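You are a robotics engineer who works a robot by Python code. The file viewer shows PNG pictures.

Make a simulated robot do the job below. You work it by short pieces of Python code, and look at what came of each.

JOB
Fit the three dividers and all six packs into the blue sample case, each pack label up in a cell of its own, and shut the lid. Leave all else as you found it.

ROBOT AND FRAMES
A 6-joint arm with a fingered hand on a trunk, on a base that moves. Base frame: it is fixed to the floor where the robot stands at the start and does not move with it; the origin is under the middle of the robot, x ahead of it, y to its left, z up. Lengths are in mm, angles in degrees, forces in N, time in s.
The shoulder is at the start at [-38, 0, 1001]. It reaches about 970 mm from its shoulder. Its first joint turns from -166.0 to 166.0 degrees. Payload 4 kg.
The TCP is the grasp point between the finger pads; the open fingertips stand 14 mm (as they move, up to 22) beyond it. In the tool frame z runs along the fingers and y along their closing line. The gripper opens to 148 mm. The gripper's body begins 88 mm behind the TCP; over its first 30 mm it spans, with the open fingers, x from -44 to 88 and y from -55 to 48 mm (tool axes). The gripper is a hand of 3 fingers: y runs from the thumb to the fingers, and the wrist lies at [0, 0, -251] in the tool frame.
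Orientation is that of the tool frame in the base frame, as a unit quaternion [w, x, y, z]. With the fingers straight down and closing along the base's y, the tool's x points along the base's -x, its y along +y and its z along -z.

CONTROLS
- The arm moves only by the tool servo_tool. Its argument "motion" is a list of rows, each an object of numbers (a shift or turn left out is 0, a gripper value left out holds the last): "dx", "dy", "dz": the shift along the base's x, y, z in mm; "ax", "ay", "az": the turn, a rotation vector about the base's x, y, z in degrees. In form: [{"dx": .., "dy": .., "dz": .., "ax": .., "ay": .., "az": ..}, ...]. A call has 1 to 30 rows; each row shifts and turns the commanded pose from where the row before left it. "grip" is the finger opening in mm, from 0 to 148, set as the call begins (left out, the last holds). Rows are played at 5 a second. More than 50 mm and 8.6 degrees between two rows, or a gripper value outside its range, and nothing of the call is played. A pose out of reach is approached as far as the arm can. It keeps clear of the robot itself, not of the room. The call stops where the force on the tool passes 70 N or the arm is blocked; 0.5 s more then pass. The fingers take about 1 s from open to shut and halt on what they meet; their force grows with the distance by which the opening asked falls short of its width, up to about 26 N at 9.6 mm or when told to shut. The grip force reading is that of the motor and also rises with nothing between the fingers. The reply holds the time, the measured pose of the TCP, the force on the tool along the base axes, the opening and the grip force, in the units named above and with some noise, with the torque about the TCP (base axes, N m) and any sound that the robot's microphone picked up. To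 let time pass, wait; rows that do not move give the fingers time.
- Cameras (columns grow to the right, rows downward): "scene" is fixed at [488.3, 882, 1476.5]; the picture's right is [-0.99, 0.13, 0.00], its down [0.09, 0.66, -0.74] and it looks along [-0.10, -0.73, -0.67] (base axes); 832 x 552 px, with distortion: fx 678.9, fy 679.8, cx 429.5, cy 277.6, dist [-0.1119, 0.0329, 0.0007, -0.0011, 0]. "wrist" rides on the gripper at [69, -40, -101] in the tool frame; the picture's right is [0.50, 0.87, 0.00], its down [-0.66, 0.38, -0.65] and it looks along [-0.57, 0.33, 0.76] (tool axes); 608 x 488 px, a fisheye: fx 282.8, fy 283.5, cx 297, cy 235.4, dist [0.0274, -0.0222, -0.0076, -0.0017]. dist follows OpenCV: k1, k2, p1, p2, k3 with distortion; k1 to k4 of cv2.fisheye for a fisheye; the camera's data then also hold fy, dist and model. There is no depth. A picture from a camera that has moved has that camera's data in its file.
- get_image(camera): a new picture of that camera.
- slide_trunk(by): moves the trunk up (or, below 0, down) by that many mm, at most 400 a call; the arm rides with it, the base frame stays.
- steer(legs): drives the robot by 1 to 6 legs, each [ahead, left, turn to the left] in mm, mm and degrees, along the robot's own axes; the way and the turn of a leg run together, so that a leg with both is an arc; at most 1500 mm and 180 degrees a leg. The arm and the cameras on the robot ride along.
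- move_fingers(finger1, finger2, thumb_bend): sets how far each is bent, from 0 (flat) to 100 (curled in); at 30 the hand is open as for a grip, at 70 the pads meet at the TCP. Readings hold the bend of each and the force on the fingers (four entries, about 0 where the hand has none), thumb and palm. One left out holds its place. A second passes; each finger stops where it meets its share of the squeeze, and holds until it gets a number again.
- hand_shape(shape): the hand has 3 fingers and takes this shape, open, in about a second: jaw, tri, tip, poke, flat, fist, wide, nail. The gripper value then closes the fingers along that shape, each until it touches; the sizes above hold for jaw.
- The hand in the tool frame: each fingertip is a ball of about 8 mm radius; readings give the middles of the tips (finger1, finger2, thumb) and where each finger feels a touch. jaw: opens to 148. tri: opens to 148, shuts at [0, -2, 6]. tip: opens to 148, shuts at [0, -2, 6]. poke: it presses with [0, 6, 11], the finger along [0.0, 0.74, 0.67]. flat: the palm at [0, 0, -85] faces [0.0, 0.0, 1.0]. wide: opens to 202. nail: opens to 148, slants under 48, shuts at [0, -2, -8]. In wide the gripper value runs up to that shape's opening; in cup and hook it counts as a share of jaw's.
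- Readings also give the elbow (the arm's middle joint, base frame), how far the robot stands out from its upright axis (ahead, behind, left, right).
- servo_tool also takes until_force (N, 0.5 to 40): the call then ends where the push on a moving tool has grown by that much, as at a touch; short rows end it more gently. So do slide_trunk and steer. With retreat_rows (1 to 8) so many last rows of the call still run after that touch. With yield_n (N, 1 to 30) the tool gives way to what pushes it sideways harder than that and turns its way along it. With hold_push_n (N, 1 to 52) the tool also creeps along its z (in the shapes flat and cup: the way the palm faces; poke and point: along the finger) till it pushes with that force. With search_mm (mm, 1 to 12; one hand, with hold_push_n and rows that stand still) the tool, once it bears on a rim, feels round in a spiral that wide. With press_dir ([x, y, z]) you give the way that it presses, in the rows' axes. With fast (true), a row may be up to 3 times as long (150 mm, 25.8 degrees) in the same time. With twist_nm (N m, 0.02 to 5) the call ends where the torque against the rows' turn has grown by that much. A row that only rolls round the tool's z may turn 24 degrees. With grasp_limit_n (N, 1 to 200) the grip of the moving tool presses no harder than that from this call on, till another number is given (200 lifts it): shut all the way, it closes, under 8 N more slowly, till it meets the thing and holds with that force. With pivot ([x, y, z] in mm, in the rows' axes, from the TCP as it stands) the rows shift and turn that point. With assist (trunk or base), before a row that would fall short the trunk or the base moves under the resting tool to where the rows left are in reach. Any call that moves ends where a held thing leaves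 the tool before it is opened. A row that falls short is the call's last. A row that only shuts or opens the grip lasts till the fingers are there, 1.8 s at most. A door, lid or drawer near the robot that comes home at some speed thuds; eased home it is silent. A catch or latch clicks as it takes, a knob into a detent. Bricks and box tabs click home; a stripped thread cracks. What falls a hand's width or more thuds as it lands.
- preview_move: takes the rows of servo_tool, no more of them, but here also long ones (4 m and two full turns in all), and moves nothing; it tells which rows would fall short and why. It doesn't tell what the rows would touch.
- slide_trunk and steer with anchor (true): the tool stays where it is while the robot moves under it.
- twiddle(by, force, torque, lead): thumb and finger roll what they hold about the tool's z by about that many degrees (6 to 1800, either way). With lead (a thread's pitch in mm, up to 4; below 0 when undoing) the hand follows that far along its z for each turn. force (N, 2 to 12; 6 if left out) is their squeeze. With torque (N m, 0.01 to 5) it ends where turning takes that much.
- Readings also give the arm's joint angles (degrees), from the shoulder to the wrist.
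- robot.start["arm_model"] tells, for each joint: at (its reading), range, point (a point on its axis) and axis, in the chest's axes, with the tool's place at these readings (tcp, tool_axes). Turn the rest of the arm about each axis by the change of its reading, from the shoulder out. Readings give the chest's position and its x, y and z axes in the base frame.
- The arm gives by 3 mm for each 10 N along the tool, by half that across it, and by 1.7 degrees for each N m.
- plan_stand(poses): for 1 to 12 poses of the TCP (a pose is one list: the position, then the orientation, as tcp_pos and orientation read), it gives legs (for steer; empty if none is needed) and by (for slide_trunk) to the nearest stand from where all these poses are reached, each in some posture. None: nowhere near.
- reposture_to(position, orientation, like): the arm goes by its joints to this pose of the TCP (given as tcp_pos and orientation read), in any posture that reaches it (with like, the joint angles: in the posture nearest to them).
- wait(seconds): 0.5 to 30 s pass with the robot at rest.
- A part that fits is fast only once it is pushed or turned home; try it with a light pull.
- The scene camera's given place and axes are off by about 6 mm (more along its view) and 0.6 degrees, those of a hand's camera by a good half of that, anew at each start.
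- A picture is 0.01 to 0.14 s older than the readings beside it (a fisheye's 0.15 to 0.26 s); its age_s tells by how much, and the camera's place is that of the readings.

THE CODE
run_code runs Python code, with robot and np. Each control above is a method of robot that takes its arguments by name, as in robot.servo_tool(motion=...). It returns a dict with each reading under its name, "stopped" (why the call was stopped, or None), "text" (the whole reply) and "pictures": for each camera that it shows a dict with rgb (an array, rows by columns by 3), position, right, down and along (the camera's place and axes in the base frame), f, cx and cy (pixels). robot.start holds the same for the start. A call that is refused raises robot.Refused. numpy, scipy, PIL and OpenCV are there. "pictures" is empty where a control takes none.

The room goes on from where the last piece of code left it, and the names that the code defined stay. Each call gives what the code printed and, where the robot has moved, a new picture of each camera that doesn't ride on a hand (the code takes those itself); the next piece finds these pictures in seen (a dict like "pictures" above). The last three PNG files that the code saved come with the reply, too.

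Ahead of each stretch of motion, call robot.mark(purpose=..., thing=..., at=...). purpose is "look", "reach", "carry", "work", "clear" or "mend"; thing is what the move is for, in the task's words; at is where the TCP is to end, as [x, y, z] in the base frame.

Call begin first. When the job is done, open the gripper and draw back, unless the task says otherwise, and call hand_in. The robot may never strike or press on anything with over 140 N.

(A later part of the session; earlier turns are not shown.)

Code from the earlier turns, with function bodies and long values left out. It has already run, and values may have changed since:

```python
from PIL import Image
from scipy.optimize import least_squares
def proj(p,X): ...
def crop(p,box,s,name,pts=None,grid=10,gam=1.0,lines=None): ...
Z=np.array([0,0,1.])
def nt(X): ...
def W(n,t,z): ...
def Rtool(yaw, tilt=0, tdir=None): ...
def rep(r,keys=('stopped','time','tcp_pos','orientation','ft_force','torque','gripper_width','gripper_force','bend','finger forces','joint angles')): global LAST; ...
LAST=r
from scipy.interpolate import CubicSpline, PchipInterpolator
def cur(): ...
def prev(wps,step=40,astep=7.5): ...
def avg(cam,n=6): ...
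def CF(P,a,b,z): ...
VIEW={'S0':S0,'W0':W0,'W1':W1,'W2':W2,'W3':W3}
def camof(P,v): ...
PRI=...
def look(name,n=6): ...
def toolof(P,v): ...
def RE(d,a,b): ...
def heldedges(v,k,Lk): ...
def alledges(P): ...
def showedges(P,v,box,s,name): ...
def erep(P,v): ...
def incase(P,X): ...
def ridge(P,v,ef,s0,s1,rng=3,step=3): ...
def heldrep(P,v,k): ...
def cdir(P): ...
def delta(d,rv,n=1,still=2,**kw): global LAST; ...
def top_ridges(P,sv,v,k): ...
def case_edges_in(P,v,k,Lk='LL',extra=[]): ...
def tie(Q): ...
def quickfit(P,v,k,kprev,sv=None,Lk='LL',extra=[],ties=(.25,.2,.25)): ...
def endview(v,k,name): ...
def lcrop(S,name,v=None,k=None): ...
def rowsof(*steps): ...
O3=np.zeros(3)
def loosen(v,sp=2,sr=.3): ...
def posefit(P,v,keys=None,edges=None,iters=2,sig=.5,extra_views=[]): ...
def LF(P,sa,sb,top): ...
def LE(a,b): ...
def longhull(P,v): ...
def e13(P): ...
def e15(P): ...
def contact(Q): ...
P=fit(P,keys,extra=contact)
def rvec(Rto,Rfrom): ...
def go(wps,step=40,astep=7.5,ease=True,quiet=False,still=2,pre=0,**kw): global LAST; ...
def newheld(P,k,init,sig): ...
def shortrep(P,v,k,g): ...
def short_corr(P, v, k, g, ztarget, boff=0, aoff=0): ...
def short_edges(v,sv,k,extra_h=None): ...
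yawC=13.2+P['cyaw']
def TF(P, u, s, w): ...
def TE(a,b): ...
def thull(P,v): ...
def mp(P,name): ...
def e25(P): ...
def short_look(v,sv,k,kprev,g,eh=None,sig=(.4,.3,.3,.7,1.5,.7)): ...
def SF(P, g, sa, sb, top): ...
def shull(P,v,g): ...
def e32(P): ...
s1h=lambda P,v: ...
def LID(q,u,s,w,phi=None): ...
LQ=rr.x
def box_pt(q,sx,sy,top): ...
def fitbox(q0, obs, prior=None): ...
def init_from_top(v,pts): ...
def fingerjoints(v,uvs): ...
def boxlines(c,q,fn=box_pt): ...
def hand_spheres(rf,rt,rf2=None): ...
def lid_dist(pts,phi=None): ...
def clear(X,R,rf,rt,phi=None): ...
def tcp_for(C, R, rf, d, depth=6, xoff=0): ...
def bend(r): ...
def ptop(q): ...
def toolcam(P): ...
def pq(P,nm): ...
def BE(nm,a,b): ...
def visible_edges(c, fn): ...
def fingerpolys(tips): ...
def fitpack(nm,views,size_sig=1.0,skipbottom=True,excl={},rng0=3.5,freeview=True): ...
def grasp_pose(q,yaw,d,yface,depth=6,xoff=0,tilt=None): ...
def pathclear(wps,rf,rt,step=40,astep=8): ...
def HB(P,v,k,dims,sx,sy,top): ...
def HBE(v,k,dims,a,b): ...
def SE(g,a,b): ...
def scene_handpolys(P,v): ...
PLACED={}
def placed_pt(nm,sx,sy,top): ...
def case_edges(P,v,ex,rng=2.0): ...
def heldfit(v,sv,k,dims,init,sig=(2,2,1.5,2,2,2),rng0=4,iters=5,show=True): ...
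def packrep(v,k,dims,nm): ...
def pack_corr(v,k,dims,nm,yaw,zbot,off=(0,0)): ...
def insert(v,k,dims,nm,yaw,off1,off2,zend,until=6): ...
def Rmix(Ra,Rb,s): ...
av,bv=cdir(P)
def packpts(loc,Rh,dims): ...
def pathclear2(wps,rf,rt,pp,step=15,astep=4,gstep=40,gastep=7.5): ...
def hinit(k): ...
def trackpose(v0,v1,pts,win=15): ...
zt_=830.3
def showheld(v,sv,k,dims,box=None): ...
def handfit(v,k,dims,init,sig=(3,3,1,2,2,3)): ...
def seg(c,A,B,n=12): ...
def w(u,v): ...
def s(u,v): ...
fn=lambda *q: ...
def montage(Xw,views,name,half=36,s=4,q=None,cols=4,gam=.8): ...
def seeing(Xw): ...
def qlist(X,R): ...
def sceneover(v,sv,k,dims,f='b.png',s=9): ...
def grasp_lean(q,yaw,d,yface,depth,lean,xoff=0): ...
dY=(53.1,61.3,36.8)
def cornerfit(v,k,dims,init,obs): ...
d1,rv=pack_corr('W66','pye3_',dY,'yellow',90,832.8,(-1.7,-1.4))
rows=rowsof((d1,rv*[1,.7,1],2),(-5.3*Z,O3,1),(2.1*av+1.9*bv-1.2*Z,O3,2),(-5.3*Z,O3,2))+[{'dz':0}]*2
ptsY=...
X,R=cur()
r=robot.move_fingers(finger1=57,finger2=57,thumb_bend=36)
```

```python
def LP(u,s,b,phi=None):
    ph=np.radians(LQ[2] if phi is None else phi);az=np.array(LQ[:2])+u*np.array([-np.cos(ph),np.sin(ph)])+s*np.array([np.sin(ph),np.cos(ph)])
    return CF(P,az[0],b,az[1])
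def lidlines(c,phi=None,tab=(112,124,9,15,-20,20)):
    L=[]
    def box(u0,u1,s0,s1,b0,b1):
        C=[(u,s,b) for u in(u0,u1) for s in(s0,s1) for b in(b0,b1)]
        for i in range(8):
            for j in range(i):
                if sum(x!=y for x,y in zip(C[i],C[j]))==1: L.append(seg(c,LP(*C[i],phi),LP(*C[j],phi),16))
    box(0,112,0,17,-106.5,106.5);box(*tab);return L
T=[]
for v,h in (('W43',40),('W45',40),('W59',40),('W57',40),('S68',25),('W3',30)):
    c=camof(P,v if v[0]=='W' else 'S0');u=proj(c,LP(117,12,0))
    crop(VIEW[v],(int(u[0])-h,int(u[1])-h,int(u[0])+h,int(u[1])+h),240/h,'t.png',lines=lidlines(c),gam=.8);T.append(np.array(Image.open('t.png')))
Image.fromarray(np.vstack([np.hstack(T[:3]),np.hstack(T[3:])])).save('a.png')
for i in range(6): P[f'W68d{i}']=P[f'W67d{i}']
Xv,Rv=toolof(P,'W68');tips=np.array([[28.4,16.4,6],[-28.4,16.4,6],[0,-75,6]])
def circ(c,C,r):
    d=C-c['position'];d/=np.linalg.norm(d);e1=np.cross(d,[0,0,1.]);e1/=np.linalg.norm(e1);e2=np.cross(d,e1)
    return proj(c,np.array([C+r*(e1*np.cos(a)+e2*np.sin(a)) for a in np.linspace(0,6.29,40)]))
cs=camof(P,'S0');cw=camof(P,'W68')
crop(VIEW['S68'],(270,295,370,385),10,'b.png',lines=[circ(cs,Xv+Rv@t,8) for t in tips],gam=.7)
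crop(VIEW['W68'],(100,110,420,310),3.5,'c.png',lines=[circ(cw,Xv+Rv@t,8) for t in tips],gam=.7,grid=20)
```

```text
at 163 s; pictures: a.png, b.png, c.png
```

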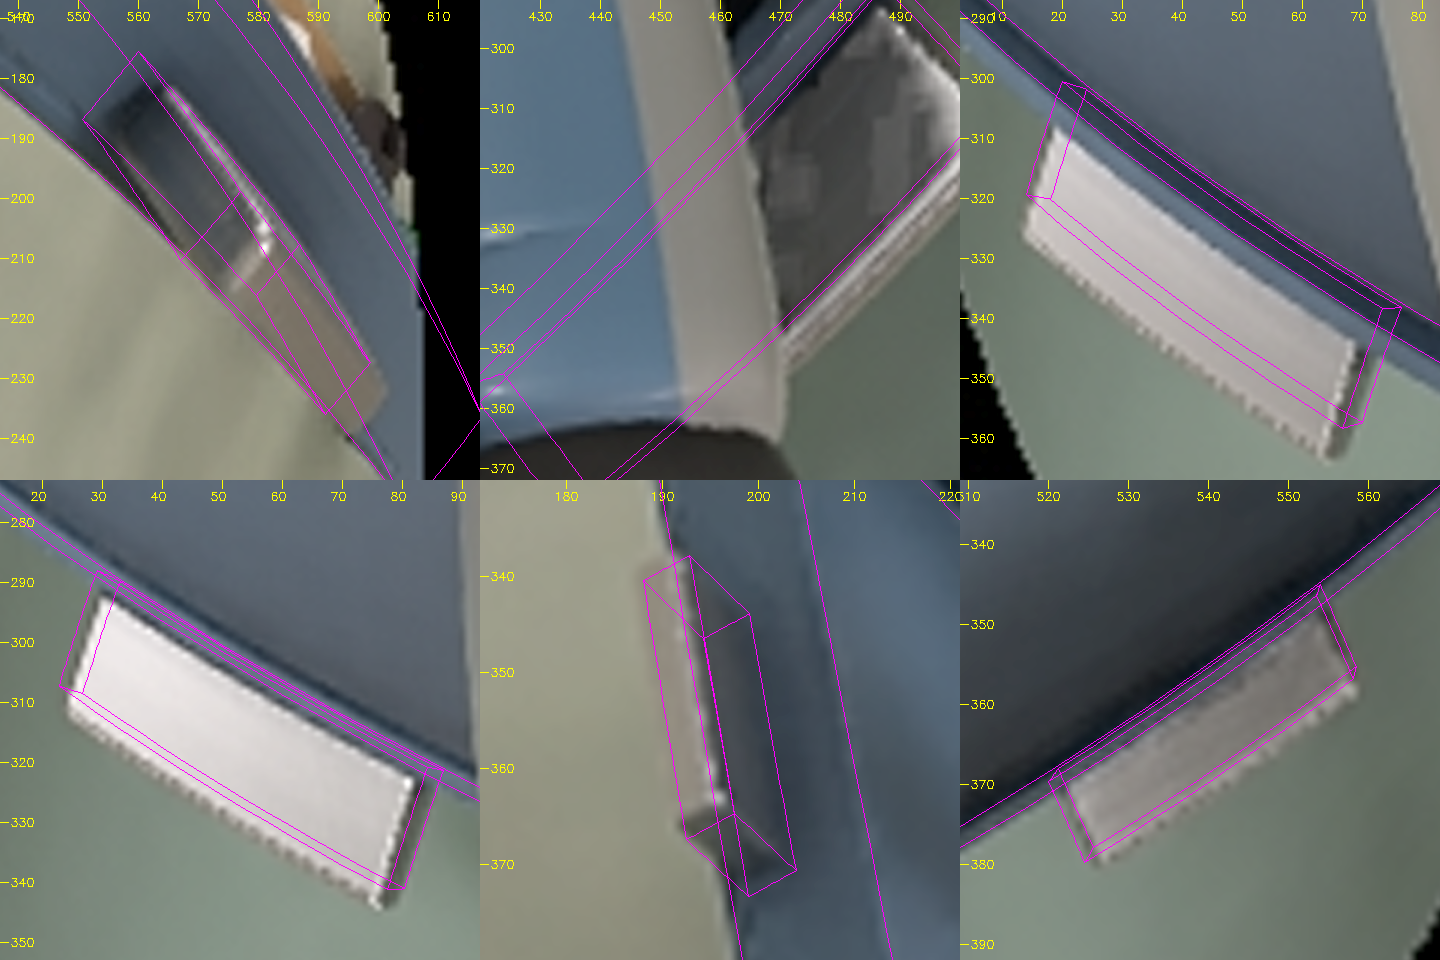

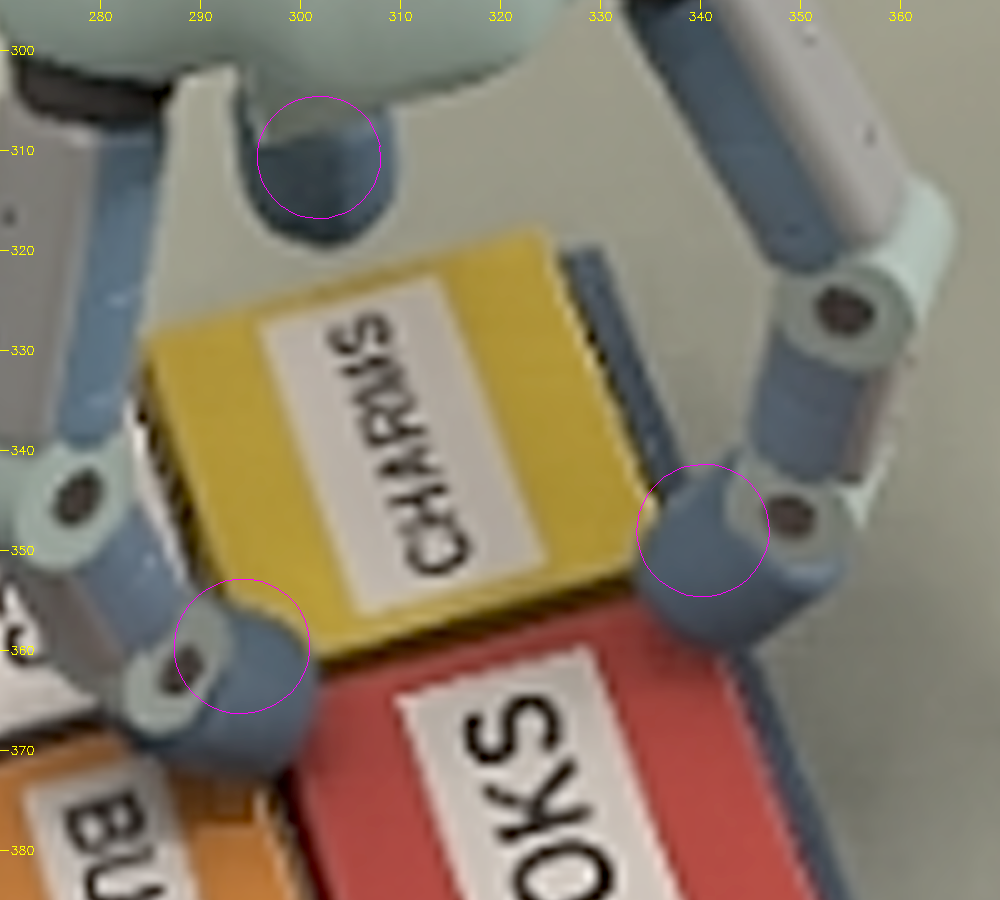

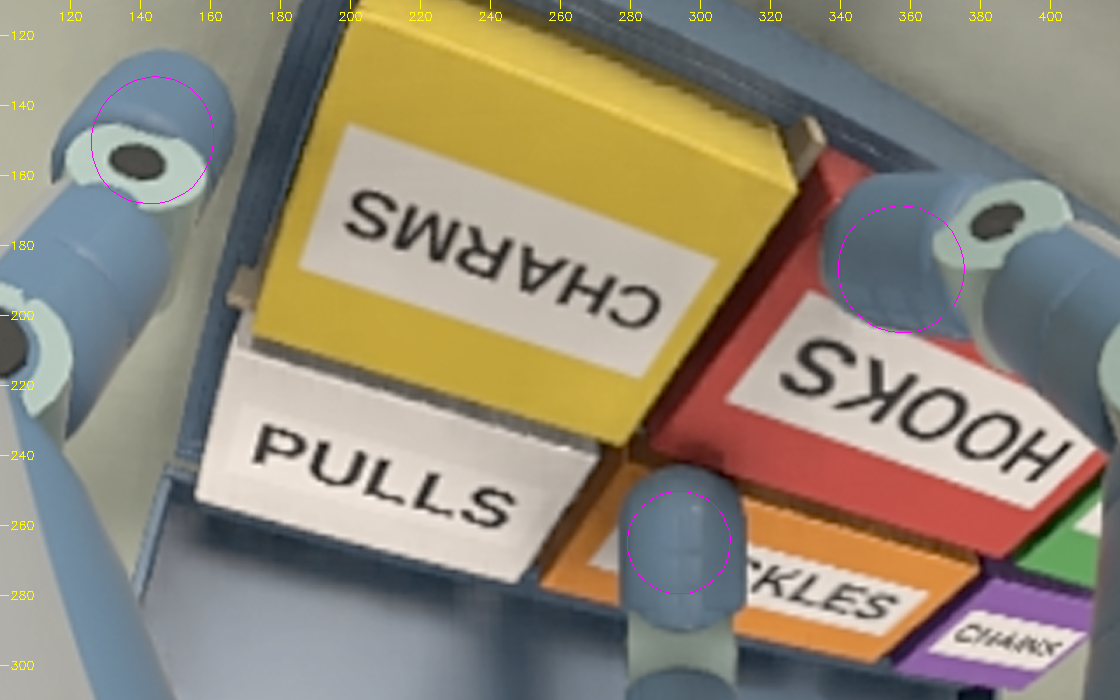

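```python
LQ[3]=113
def lid_dist(pts,phi=None):
    ha,hz,ph,Ll,Hl,Wl=LQ;ph=np.radians(ph if phi is None else phi)
    c=incase(P,pts);d=np.c_[c[:,0]-ha,c[:,2]-hz]
    q=np.c_[d@[-np.cos(ph),np.sin(ph)],c[:,1],d@[np.sin(ph),np.cos(ph)]]
    h=Wl/2;B=[((0,-h,Hl-3),(Ll,h,Hl)),((0,-h,0),(3,h,Hl)),((Ll-3,-h,0),(Ll,h,Hl)),((0,-h,0),(Ll,-h+3,Hl)),((0,h-3,0),(Ll,h,Hl)),((Ll,-19,9.5),(126,19,14.5))]
    return np.min([np.linalg.norm(np.maximum(0,np.maximum(np.array(lo)-q,q-np.array(hi))),axis=1) for lo,hi in B],0)
def clear(X,R,rf,rt,phi=None):
    S=hand_spheres(rf,rt);S[:,2]+=4;d=lid_dist(X+S[:,:3]@R.T,phi)-S[:,3];k=np.argmin(d);return round(float(d[k]),1),S[k,:3].round(0).tolist()
YF,YT,ZB=16.5,-28.5,9.5
def inlid(Xw,phi):
    c=incase(P,Xw);ph=np.radians(phi);d=np.array([c[0]-LQ[0],c[2]-LQ[1]]);return np.array([d@[-np.cos(ph),np.sin(ph)],d@[np.sin(ph),np.cos(ph)]])
thf=PchipInterpolator([-10,0,30,60,80,95,115],[45,44,20,-4,-15,-17,-17])
def lidpose(phi,uf=None,sf=27,RT=128):
    R=Rtool(yawC,float(thf(phi)),yawC);rho=np.radians(90-phi-thf(phi));sep=YF-YT
    if uf is None:
        st=sf-sep*np.cos(rho);uf=min(np.sqrt(RT**2-st**2)-sep*np.sin(rho),np.interp(phi,[85,110],[107,101]))
    return LP(uf,sf,0,phi)-R@[0,YF,ZB],R
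for phi in (110,100,90,85,80,70,60,45,30,15,5,0):
    X,R=lidpose(phi);T=inlid(X+R@[0,YT,ZB],phi);S=hand_spheres(33,28.5);S[:,2]+=4
    print(phi,nt(X),'th %.0f'%thf(phi),'F',inlid(X+R@[0,YF,ZB],phi),'T',T,'r %.1f'%np.hypot(*T),'lowest %.0f'%((X+S[:,:3]@R.T)[:,2]-S[:,3]).min())
X,R=cur();Xa,Ra=lidpose(109.9,uf=143,sf=34);Xb,Rb=lidpose(109.9,uf=102,sf=31)
wpsA=[(X+30*Z,R),(W(660,195,965),Rmix(R,Ra,.5)),(W(722,218,982),Rmix(R,Ra,.88)),(Xa,Ra),(Xb,Rb)]
print(pathclear(wpsA,33,76,step=12,astep=3))
prev(wpsA+[lidpose(p) for p in (100,90,80,70,60,50,40,30,20,10,0)],60,14)
```

```text
110 [739.9 225.  924.1] th -17 F [101.  27.] T [ 98.6 -17.9] r 100.3 lowest 900
100 [724.5 224.8 935.6] th -17 F [103.4  27. ] T [108.9 -17.7] r 110.3 lowest 911
90 [706.9 224.6 944.2] th -17 F [105.8  27. ] T [118.7 -16.1] r 119.8 lowest 920
85 [697.3 224.4 947.1] th -16 F [107.  27.] T [123.1 -15. ] r 124.0 lowest 923
80 [687.5 224.3 948. ] th -15 F [107.  27.] T [126.  -13.8] r 126.8 lowest 924
70 [668.1 224.  944.4] th -11 F [104.6  27. ] T [127.5 -11.7] r 128.0 lowest 922
60 [649.3 223.8 937.3] th -4 F [102.4  27. ] T [127.6 -10.3] r 128.0 lowest 917
45 [623.6 223.4 921.8] th 7 F [100.3  27. ] T [127.7  -8.7] r 128.0 lowest 899
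30 [602.1 223.2 900.6] th 20 F [98.9 27. ] T [127.8  -7.5] r 128.0 lowest 872
15 [585.8 222.9 874.6] th 34 F [98.5 27. ] T [127.8  -7.2] r 128.0 lowest 840
5 [579.8 222.9 855.8] th 42 F [97.3 27. ] T [127.9  -6. ] r 128.0 lowest 819
0 [578.9 222.9 846.9] th 44 F [95.6 27. ] T [127.9  -4.3] r 128.0 lowest 809
(3.9, [48.2, 56.1, 55.4, 53.7, 52.2, 51.0, 49.9, 48.8, 47.4, 45.9, 44.4, 42.5, 40.7, 38.8, 37.3, 36.1, 35.1, 34.1, 33.0, 32.0, 30.9, 29.6, 28.4, 27.4, 26.7, 26.1, 25.9, 25.0, 23.1, 21.5, 19.8, 16.3, 16.7, 18.1, 15.5, 12.4, 6.7, 3.9])
every row is in reach
fingertips at the last pose, as now bent (base frame): [[520.0, 380.0, 853.0], [534.0, 325.0, 853.0], [463.0, 337.0, 789.0]]
at 163 s; pictures: scene
```

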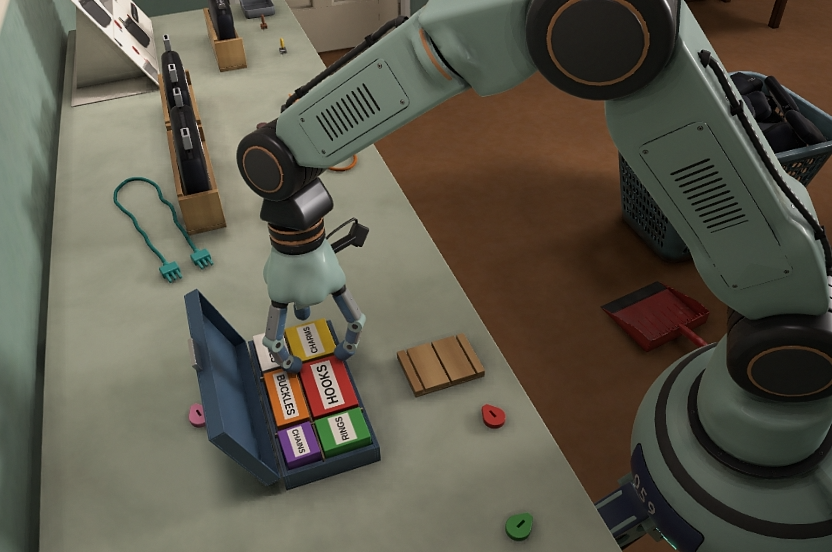

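```python
Xb,Rb=lidpose(109.9,uf=103,sf=32);wpsA[-1]=(Xb,Rb)
robot.mark(purpose='reach',thing='lid of the sample case',at=Xb.tolist())
r=go(wpsA,step=34,astep=8)
look('W69');loosen('W69',1,.15);VIEW['S69']=avg('scene')
def lidshow(v,sv,phi):
    X,R=toolof(P,v);tips=np.array(LAST['fingertips'])+[0,0,3.5];cs=camof(P,'S0');cw=camof(P,v)
    print('tips in lid frame',[inlid(X+R@t,phi) for t in tips])
    u=proj(cs,LP(113,8,0,phi))
    crop(VIEW[sv],(int(u[0])-70,int(u[1])-80,int(u[0])+90,int(u[1])+110),5.5,'b.png',lines=lidlines(cs,phi,(113,126,9.5,14.5,-19,19))+[circ(cs,X+R@t,10) for t in tips],gam=.75,grid=20)
    crop(VIEW[v],(60,0,540,380),2.4,'a.png',lines=lidlines(cw,phi,(113,126,9.5,14.5,-19,19))+[circ(cw,X+R@t,10) for t in tips],gam=.75,grid=20)
lidshow('W69','S69',109.9)
```

```text
{'stopped': None, 'time': 166.4, 'tcp_pos': [671.6, 389.2, 923.1], 'orientation': [-0.092, 0.61, 0.778, -0.115], 'ft_force': [-0.6, 0.7, -0.2], 'torque': [0.01, -0.01, 0.01], 'gripper_width': 82.0, 'gripper_force': 0.2, 'bend': [56.0, 56.0, 37.0], 'finger forces': [0.0, 0.1, 0.0, 0.0, 0.0, 0.1], 'joint angles': [20.8, 42.9, 0.0, 47.7, -2.1, 94.6, -21.4]}
  nt [742.7 225.6 923.1]
  rows 17 err [-2.4 -0.1 -1.3] [ 0.2 -0.  -0.2]
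tips in lid frame [array([101.3,  31.5]), array([101.1,  30.9]), array([ 95.8, -60. ])]
at 166 s; pictures: scene, b.png, a.png
```

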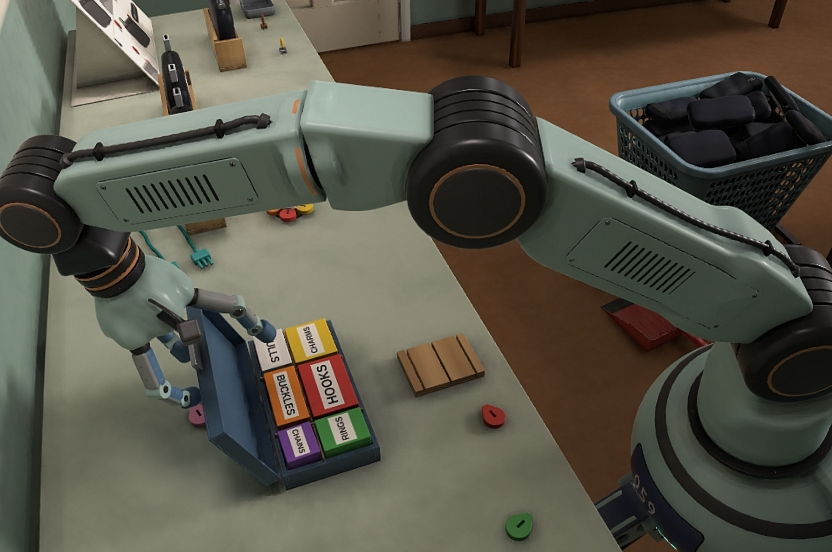

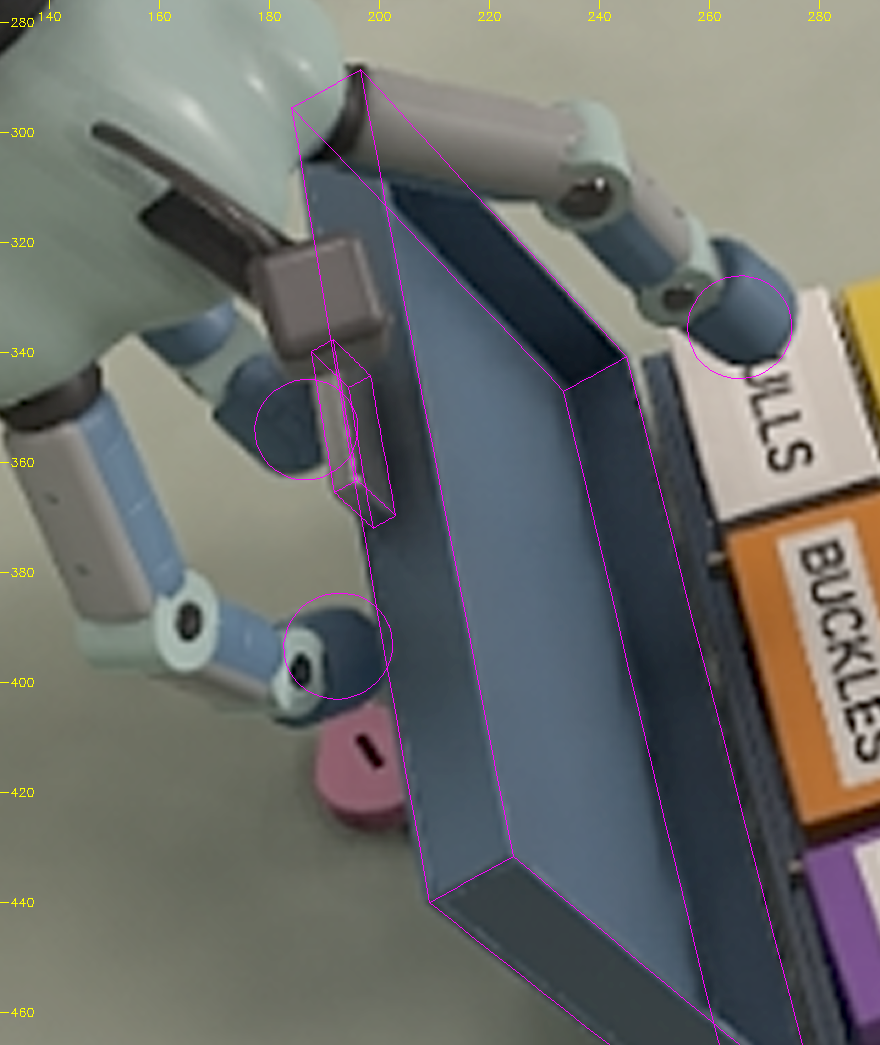

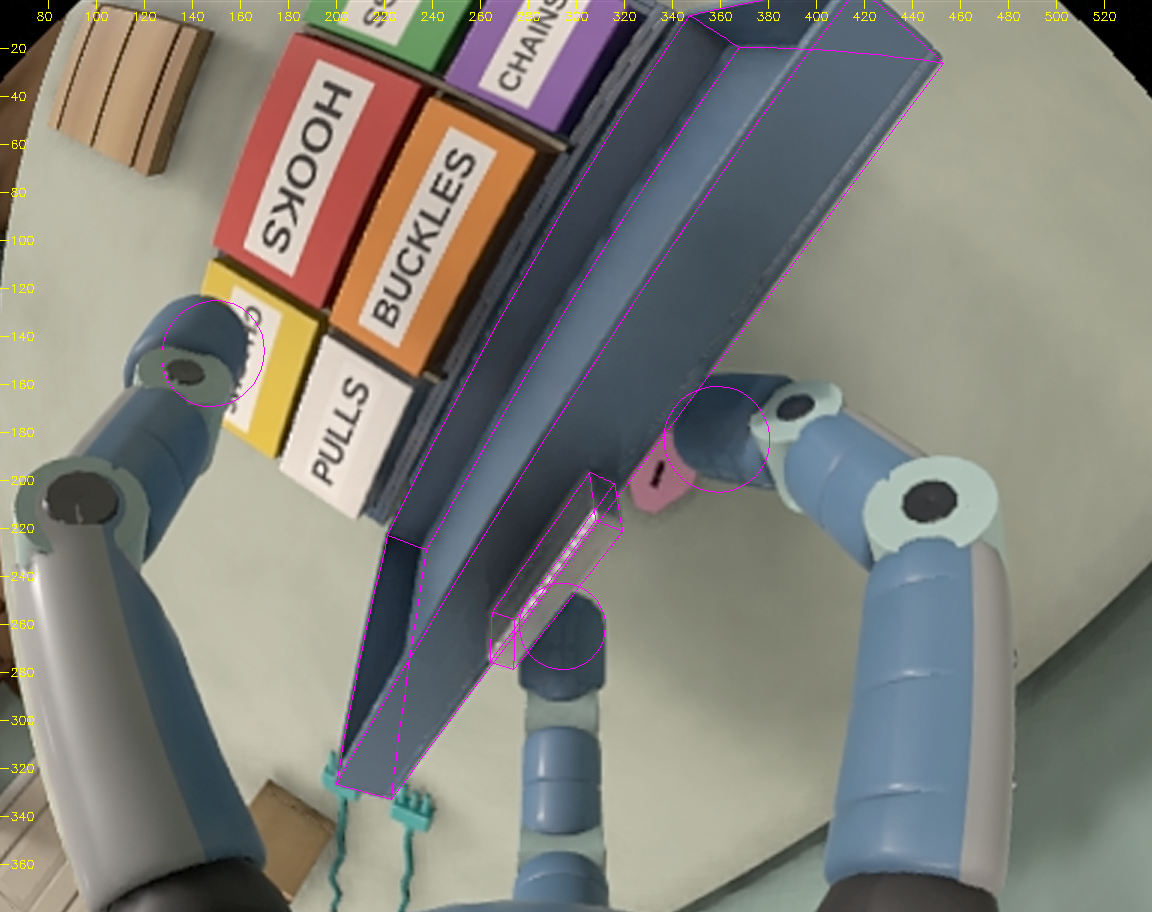

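```python
YF=17.7
Xe,Re=lidpose(0)
robot.mark(purpose='work',thing='lid of the sample case',at=Xe.tolist())
r=robot.move_fingers(thumb_bend=60);rep(r);print(r['fingertips'])
r=go([lidpose(p) for p in (106,98,90,83,76,70)],step=12,until_force=5);print(r.get('touch'),r['fingertips'],r.get('mean force'))
look('W70');loosen('W70',1,.15);VIEW['S70']=avg('scene')
lidshow('W70','S70',70)
```

```text
{'stopped': None, 'time': 167.6, 'tcp_pos': [671.7, 389.2, 923.3], 'orientation': [-0.092, 0.61, 0.778, -0.115], 'ft_force': [-0.5, 0.0, -0.3], 'torque': [0.02, 0.0, -0.03], 'gripper_width': 39.5, 'gripper_force': 0.0, 'bend': [56.0, 56.0, 60.0], 'finger forces': [0.0, 0.0, 0.0, 0.1, 0.1, 0.0], 'joint angles': [20.8, 42.9, 0.0, 47.7, -2.1, 94.6, -21.5]}
  nt [742.8 225.5 923.3]
[[29.0, 17.4, 6.0], [-28.8, 16.8, 6.1], [0.2, -28.6, 7.2]]
{'stopped': None, 'time': 171.7, 'tcp_pos': [598.8, 371.6, 944.4], 'orientation': [-0.056, 0.614, 0.785, -0.07], 'ft_force': [-0.1, -0.8, -0.6], 'torque': [0.02, -0.02, -0.01], 'gripper_width': 37.7, 'gripper_force': 0.0, 'bend': [56.0, 56.0, 60.0], 'finger forces': [0.0, 0.0, 0.1, 0.1, 0.0, 0.0], 'joint angles': [25.0, 23.7, 0.0, 78.7, 0.4, 76.6, -25.8]}
  nt [667.8 225.  944.4]
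  rows 10 err [0.4 1.1 0.5] [ 0.2 -0.3 -0. ]
None [[30.6, 16.9, 5.8], [-29.8, 17.4, 5.1], [0.1, -26.4, 5.4]] [0.17, 0.14, -0.31]
tips in lid frame [array([104.9,  27.2]), array([105.2,  27.9]), array([127.1, -10. ])]
at 172 s; pictures: scene, b.png, a.png
```

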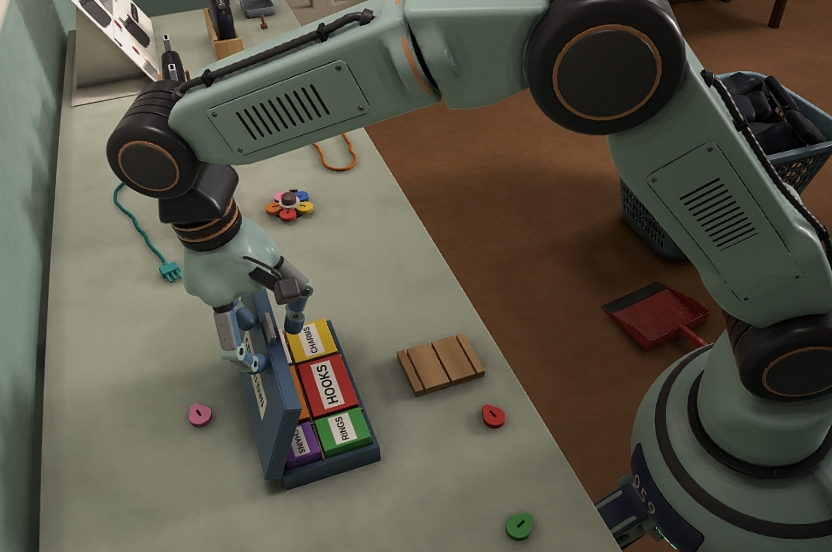

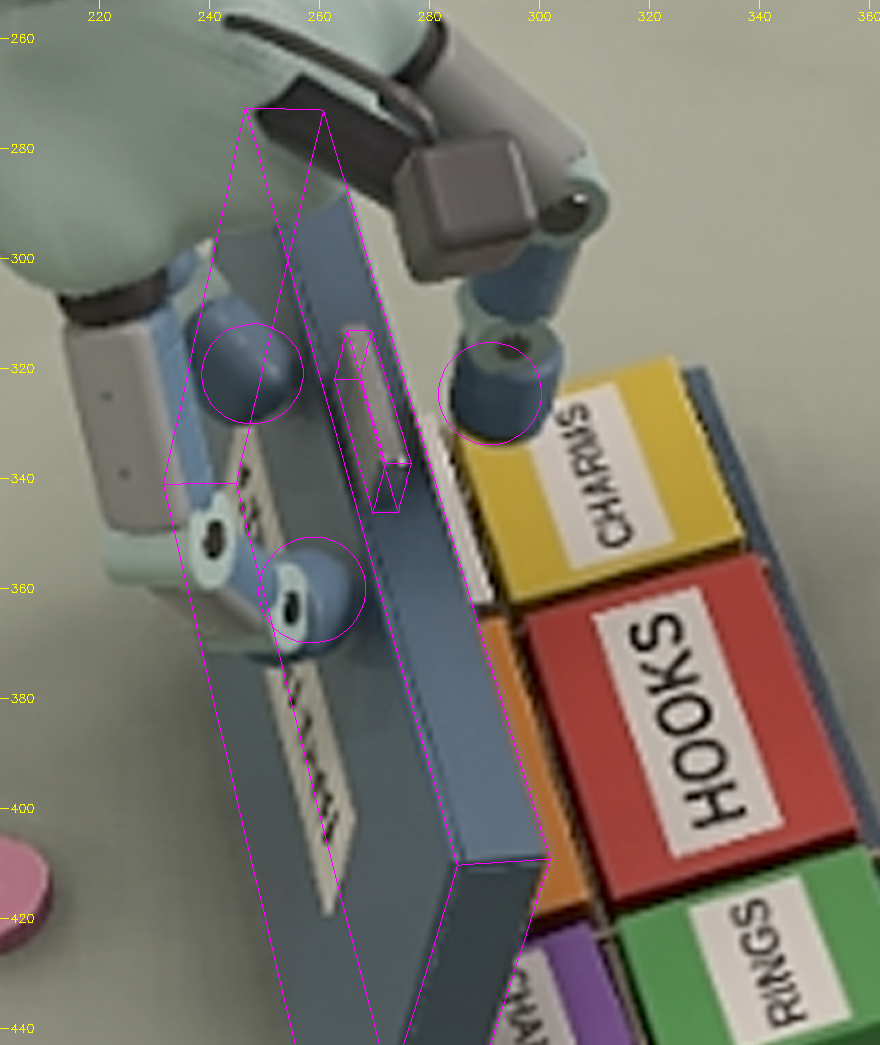

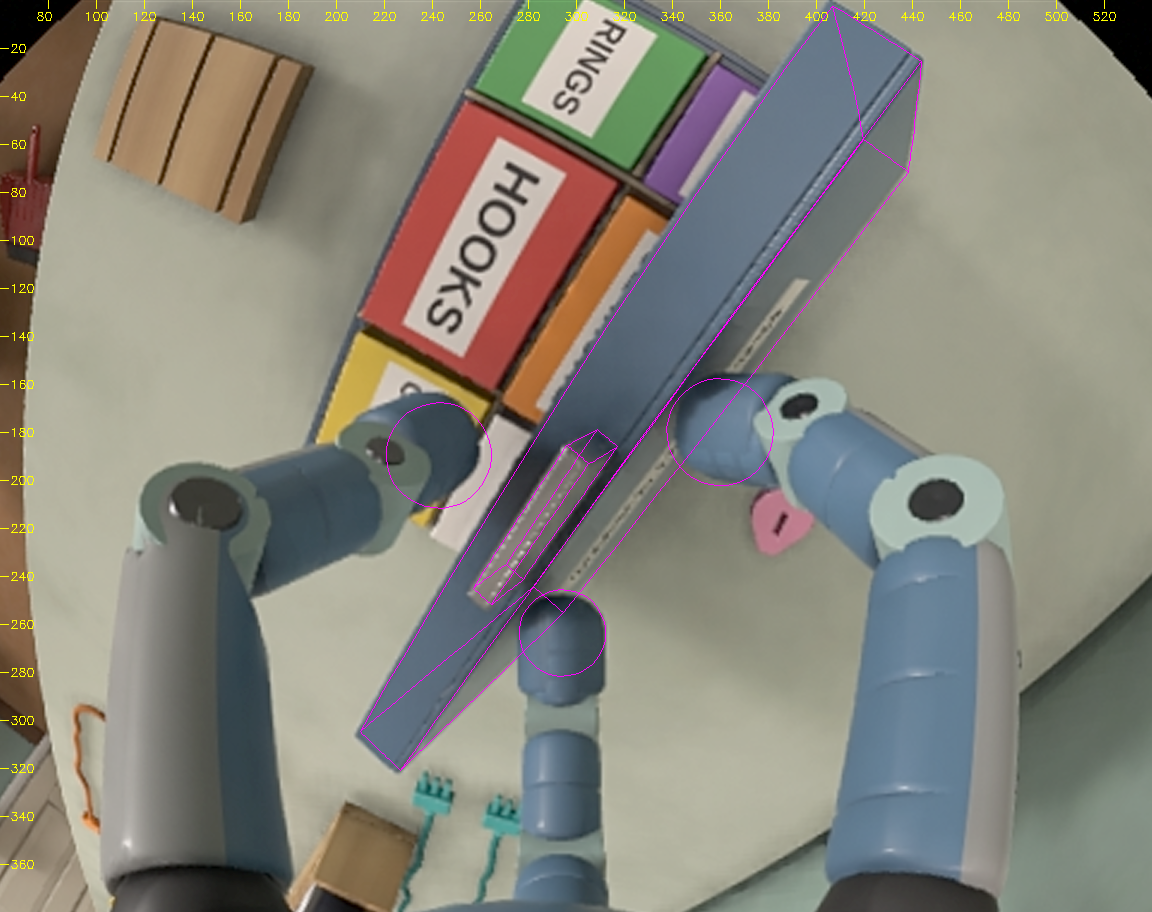

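```python
YT=-29.5
r=go([lidpose(p,RT=127.5) for p in (62,52,42,32,22,12)],step=16,astep=5.5);print(r.get('touch'),r['fingertips'],r.get('mean force'),r['text'][-60:])
look('W71');loosen('W71',1,.15);VIEW['S71']=avg('scene')
lidshow('W71','S71',12)
```

```text
{'stopped': None, 'time': 174.6, 'tcp_pos': [518.6, 349.3, 867.8], 'orientation': [0.197, 0.586, 0.747, 0.246], 'ft_force': [-0.5, -0.1, -0.1], 'torque': [-0.04, -0.01, -0.02], 'gripper_width': 37.9, 'gripper_force': 0.3, 'bend': [56.0, 56.0, 60.0], 'finger forces': [0.0, 0.0, 0.0, 0.1, 0.5, 0.0], 'joint angles': [44.2, 7.3, 0.0, 135.2, 91.7, 31.3, -125.7]}
  nt [584.7 221.6 867.8]
  rows 12 err [ 0.5 -1.2 -0. ] [-0.4  0.4 -0.3]
[None, None, [0.0, -22.3, -2.0]] [[30.6, 16.9, 5.8], [-29.4, 16.9, 5.9], [0.1, -26.4, 5.4]] [0.14, -0.14, -0.22] , -0.196], [-0.2282, 0.9736, 0.0], [0.1909, 0.0447, 0.9806]]
tips in lid frame [array([95.5, 27.1]), array([95.8, 27.4]), array([124.5,  -5. ])]
at 175 s; pictures: scene, b.png, a.png
```

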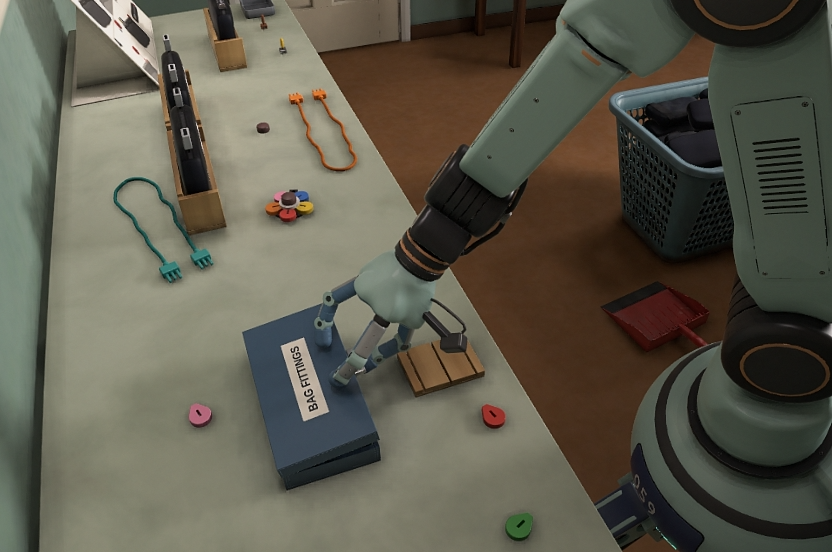

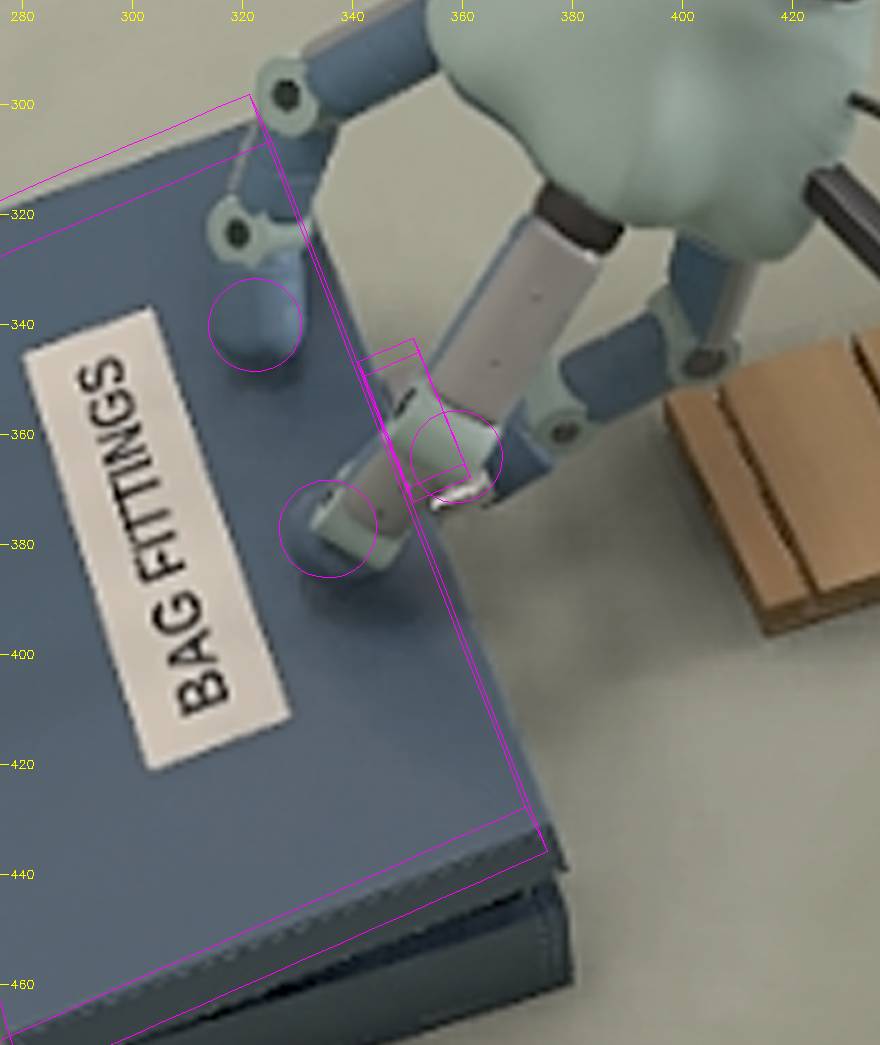

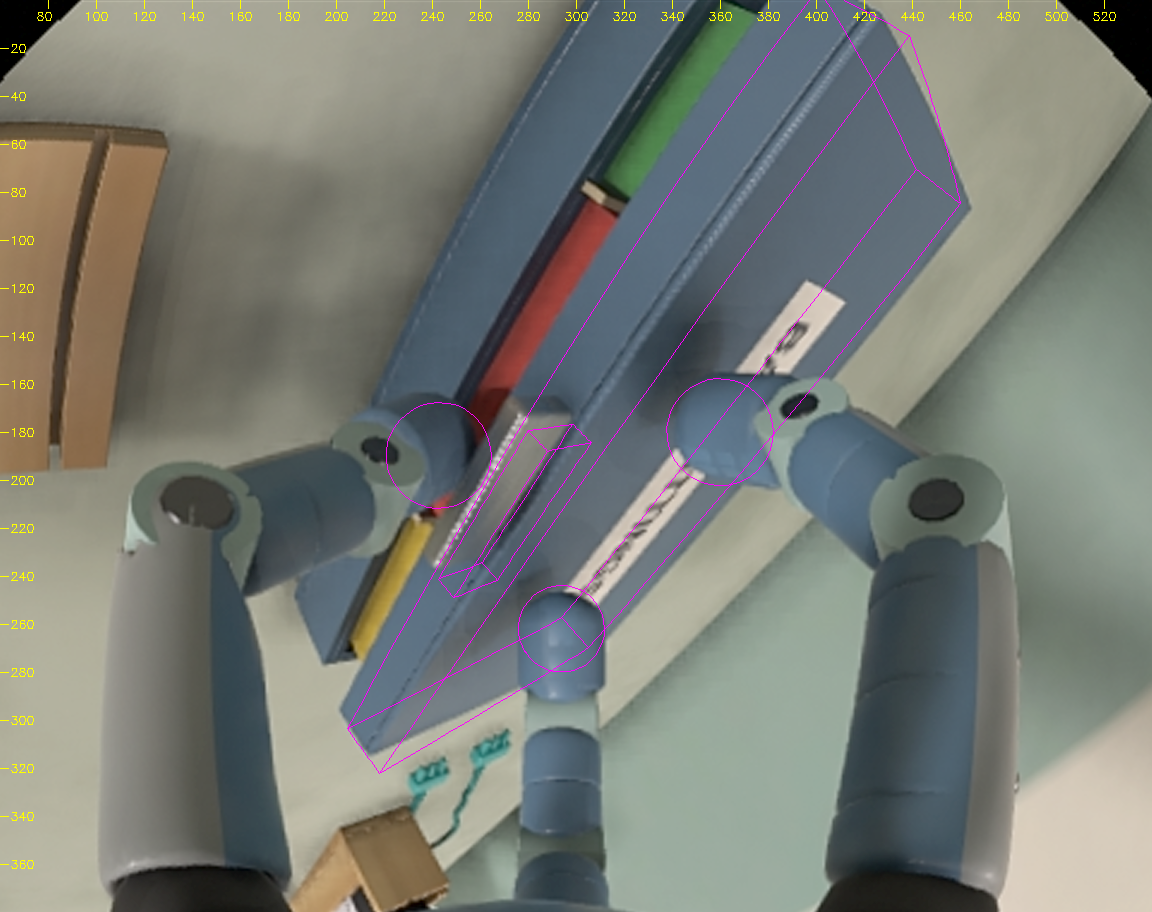

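```python
X0,R0=lidpose(0,RT=129)
r=go([lidpose(6,RT=128.5),(X0,R0),(X0-4*Z,R0)],step=6,astep=3,until_force=5);print(r.get('touch'),r['fingertips'],r.get('mean force'));print(r['text'])
look('W72');loosen('W72',1,.15);VIEW['S72']=avg('scene')
lidshow('W72','S72',0)
crop(VIEW['S72'],(240,400,400,500),7,'c.png',gam=.6)
```

```text
{'stopped': "stopped in row 6: the force on the tool changed by as much as was asked; the commanded pose now lies on the row's line, as far along as the tool got", 'time': 176.4, 'tcp_pos': [511.9, 348.4, 849.7], 'orientation': [0.231, 0.57, 0.73, 0.299], 'ft_force': [1.0, 0.7, 5.1], 'torque': [-0.03, -0.07, 0.02], 'gripper_width': 36.9, 'gripper_force': 2.0, 'bend': [56.0, 56.0, 61.0], 'finger forces': [1.2, 3.3, 0.0, 0.0, 0.0, 0.0], 'joint angles': [47.6, 12.2, 0.0, 139.9, 109.5, 41.1, -147.6]}
  nt [577.9 222.3 849.7]
  rows 8 err [-0.6 -0.7  7.7] [ 0.3 -0.3  0.2]
[[32.1, 13.7, 16.4], [-30.9, 11.2, 13.6], None] [[29.8, 16.8, 6.9], [-30.4, 15.8, 4.5], [-0.6, -26.1, 5.5]] None
time: 176.4
tcp_pos: [511.9, 348.4, 849.7]
orientation: [0.231, 0.57, 0.73, 0.299]
ft_force: [1.0, 0.7, 5.1]
torque: [-0.03, -0.07, 0.02]
gripper_width: 36.9
gripper_force: 2.0
shape: fingers
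bend: [56.0, 56.0, 61.0]
finger forces: [1.2, 3.3, 0.0, 0.0, 0.0, 0.0]
fingertips: [[29.8, 16.8, 6.9], [-30.4, 15.8, 4.5], [-0.6, -26.1, 5.5]]
touch: [[32.1, 13.7, 16.4], [-30.9, 11.2, 13.6], -]
joint angles: [47.6, 12.2, 0.0, 139.9, 109.5, 41.1, -147.6]
elbow: [238.9, 428.1, 1338.5]
joints allow a turn about the tool's z of: [320.0, -20.0]
trunk travel left (down, up): [-150.0, 167.0]
robot x, y, heading: [111.0, 491.0, 13.2]
stands out: [387.0, 316.0, 323.0, 294.0]
chest position: [48.4, 473.4, 1007.3]
chest axes: [[0.9547, 0.2238, -0.1959], [-0.2283, 0.9736, -0.0001], [0.1907, 0.0448, 0.9806]]
heard: click
stopped in row 6: the force on the tool changed by as much as was asked; the commanded pose now lies on the row's line, as far along as the tool got
tips in lid frame [array([94.9, 29.4]), array([97.1, 30.2]), array([126.4,   0.3])]
at 176 s; pictures: scene, b.png, a.png, c.png
```

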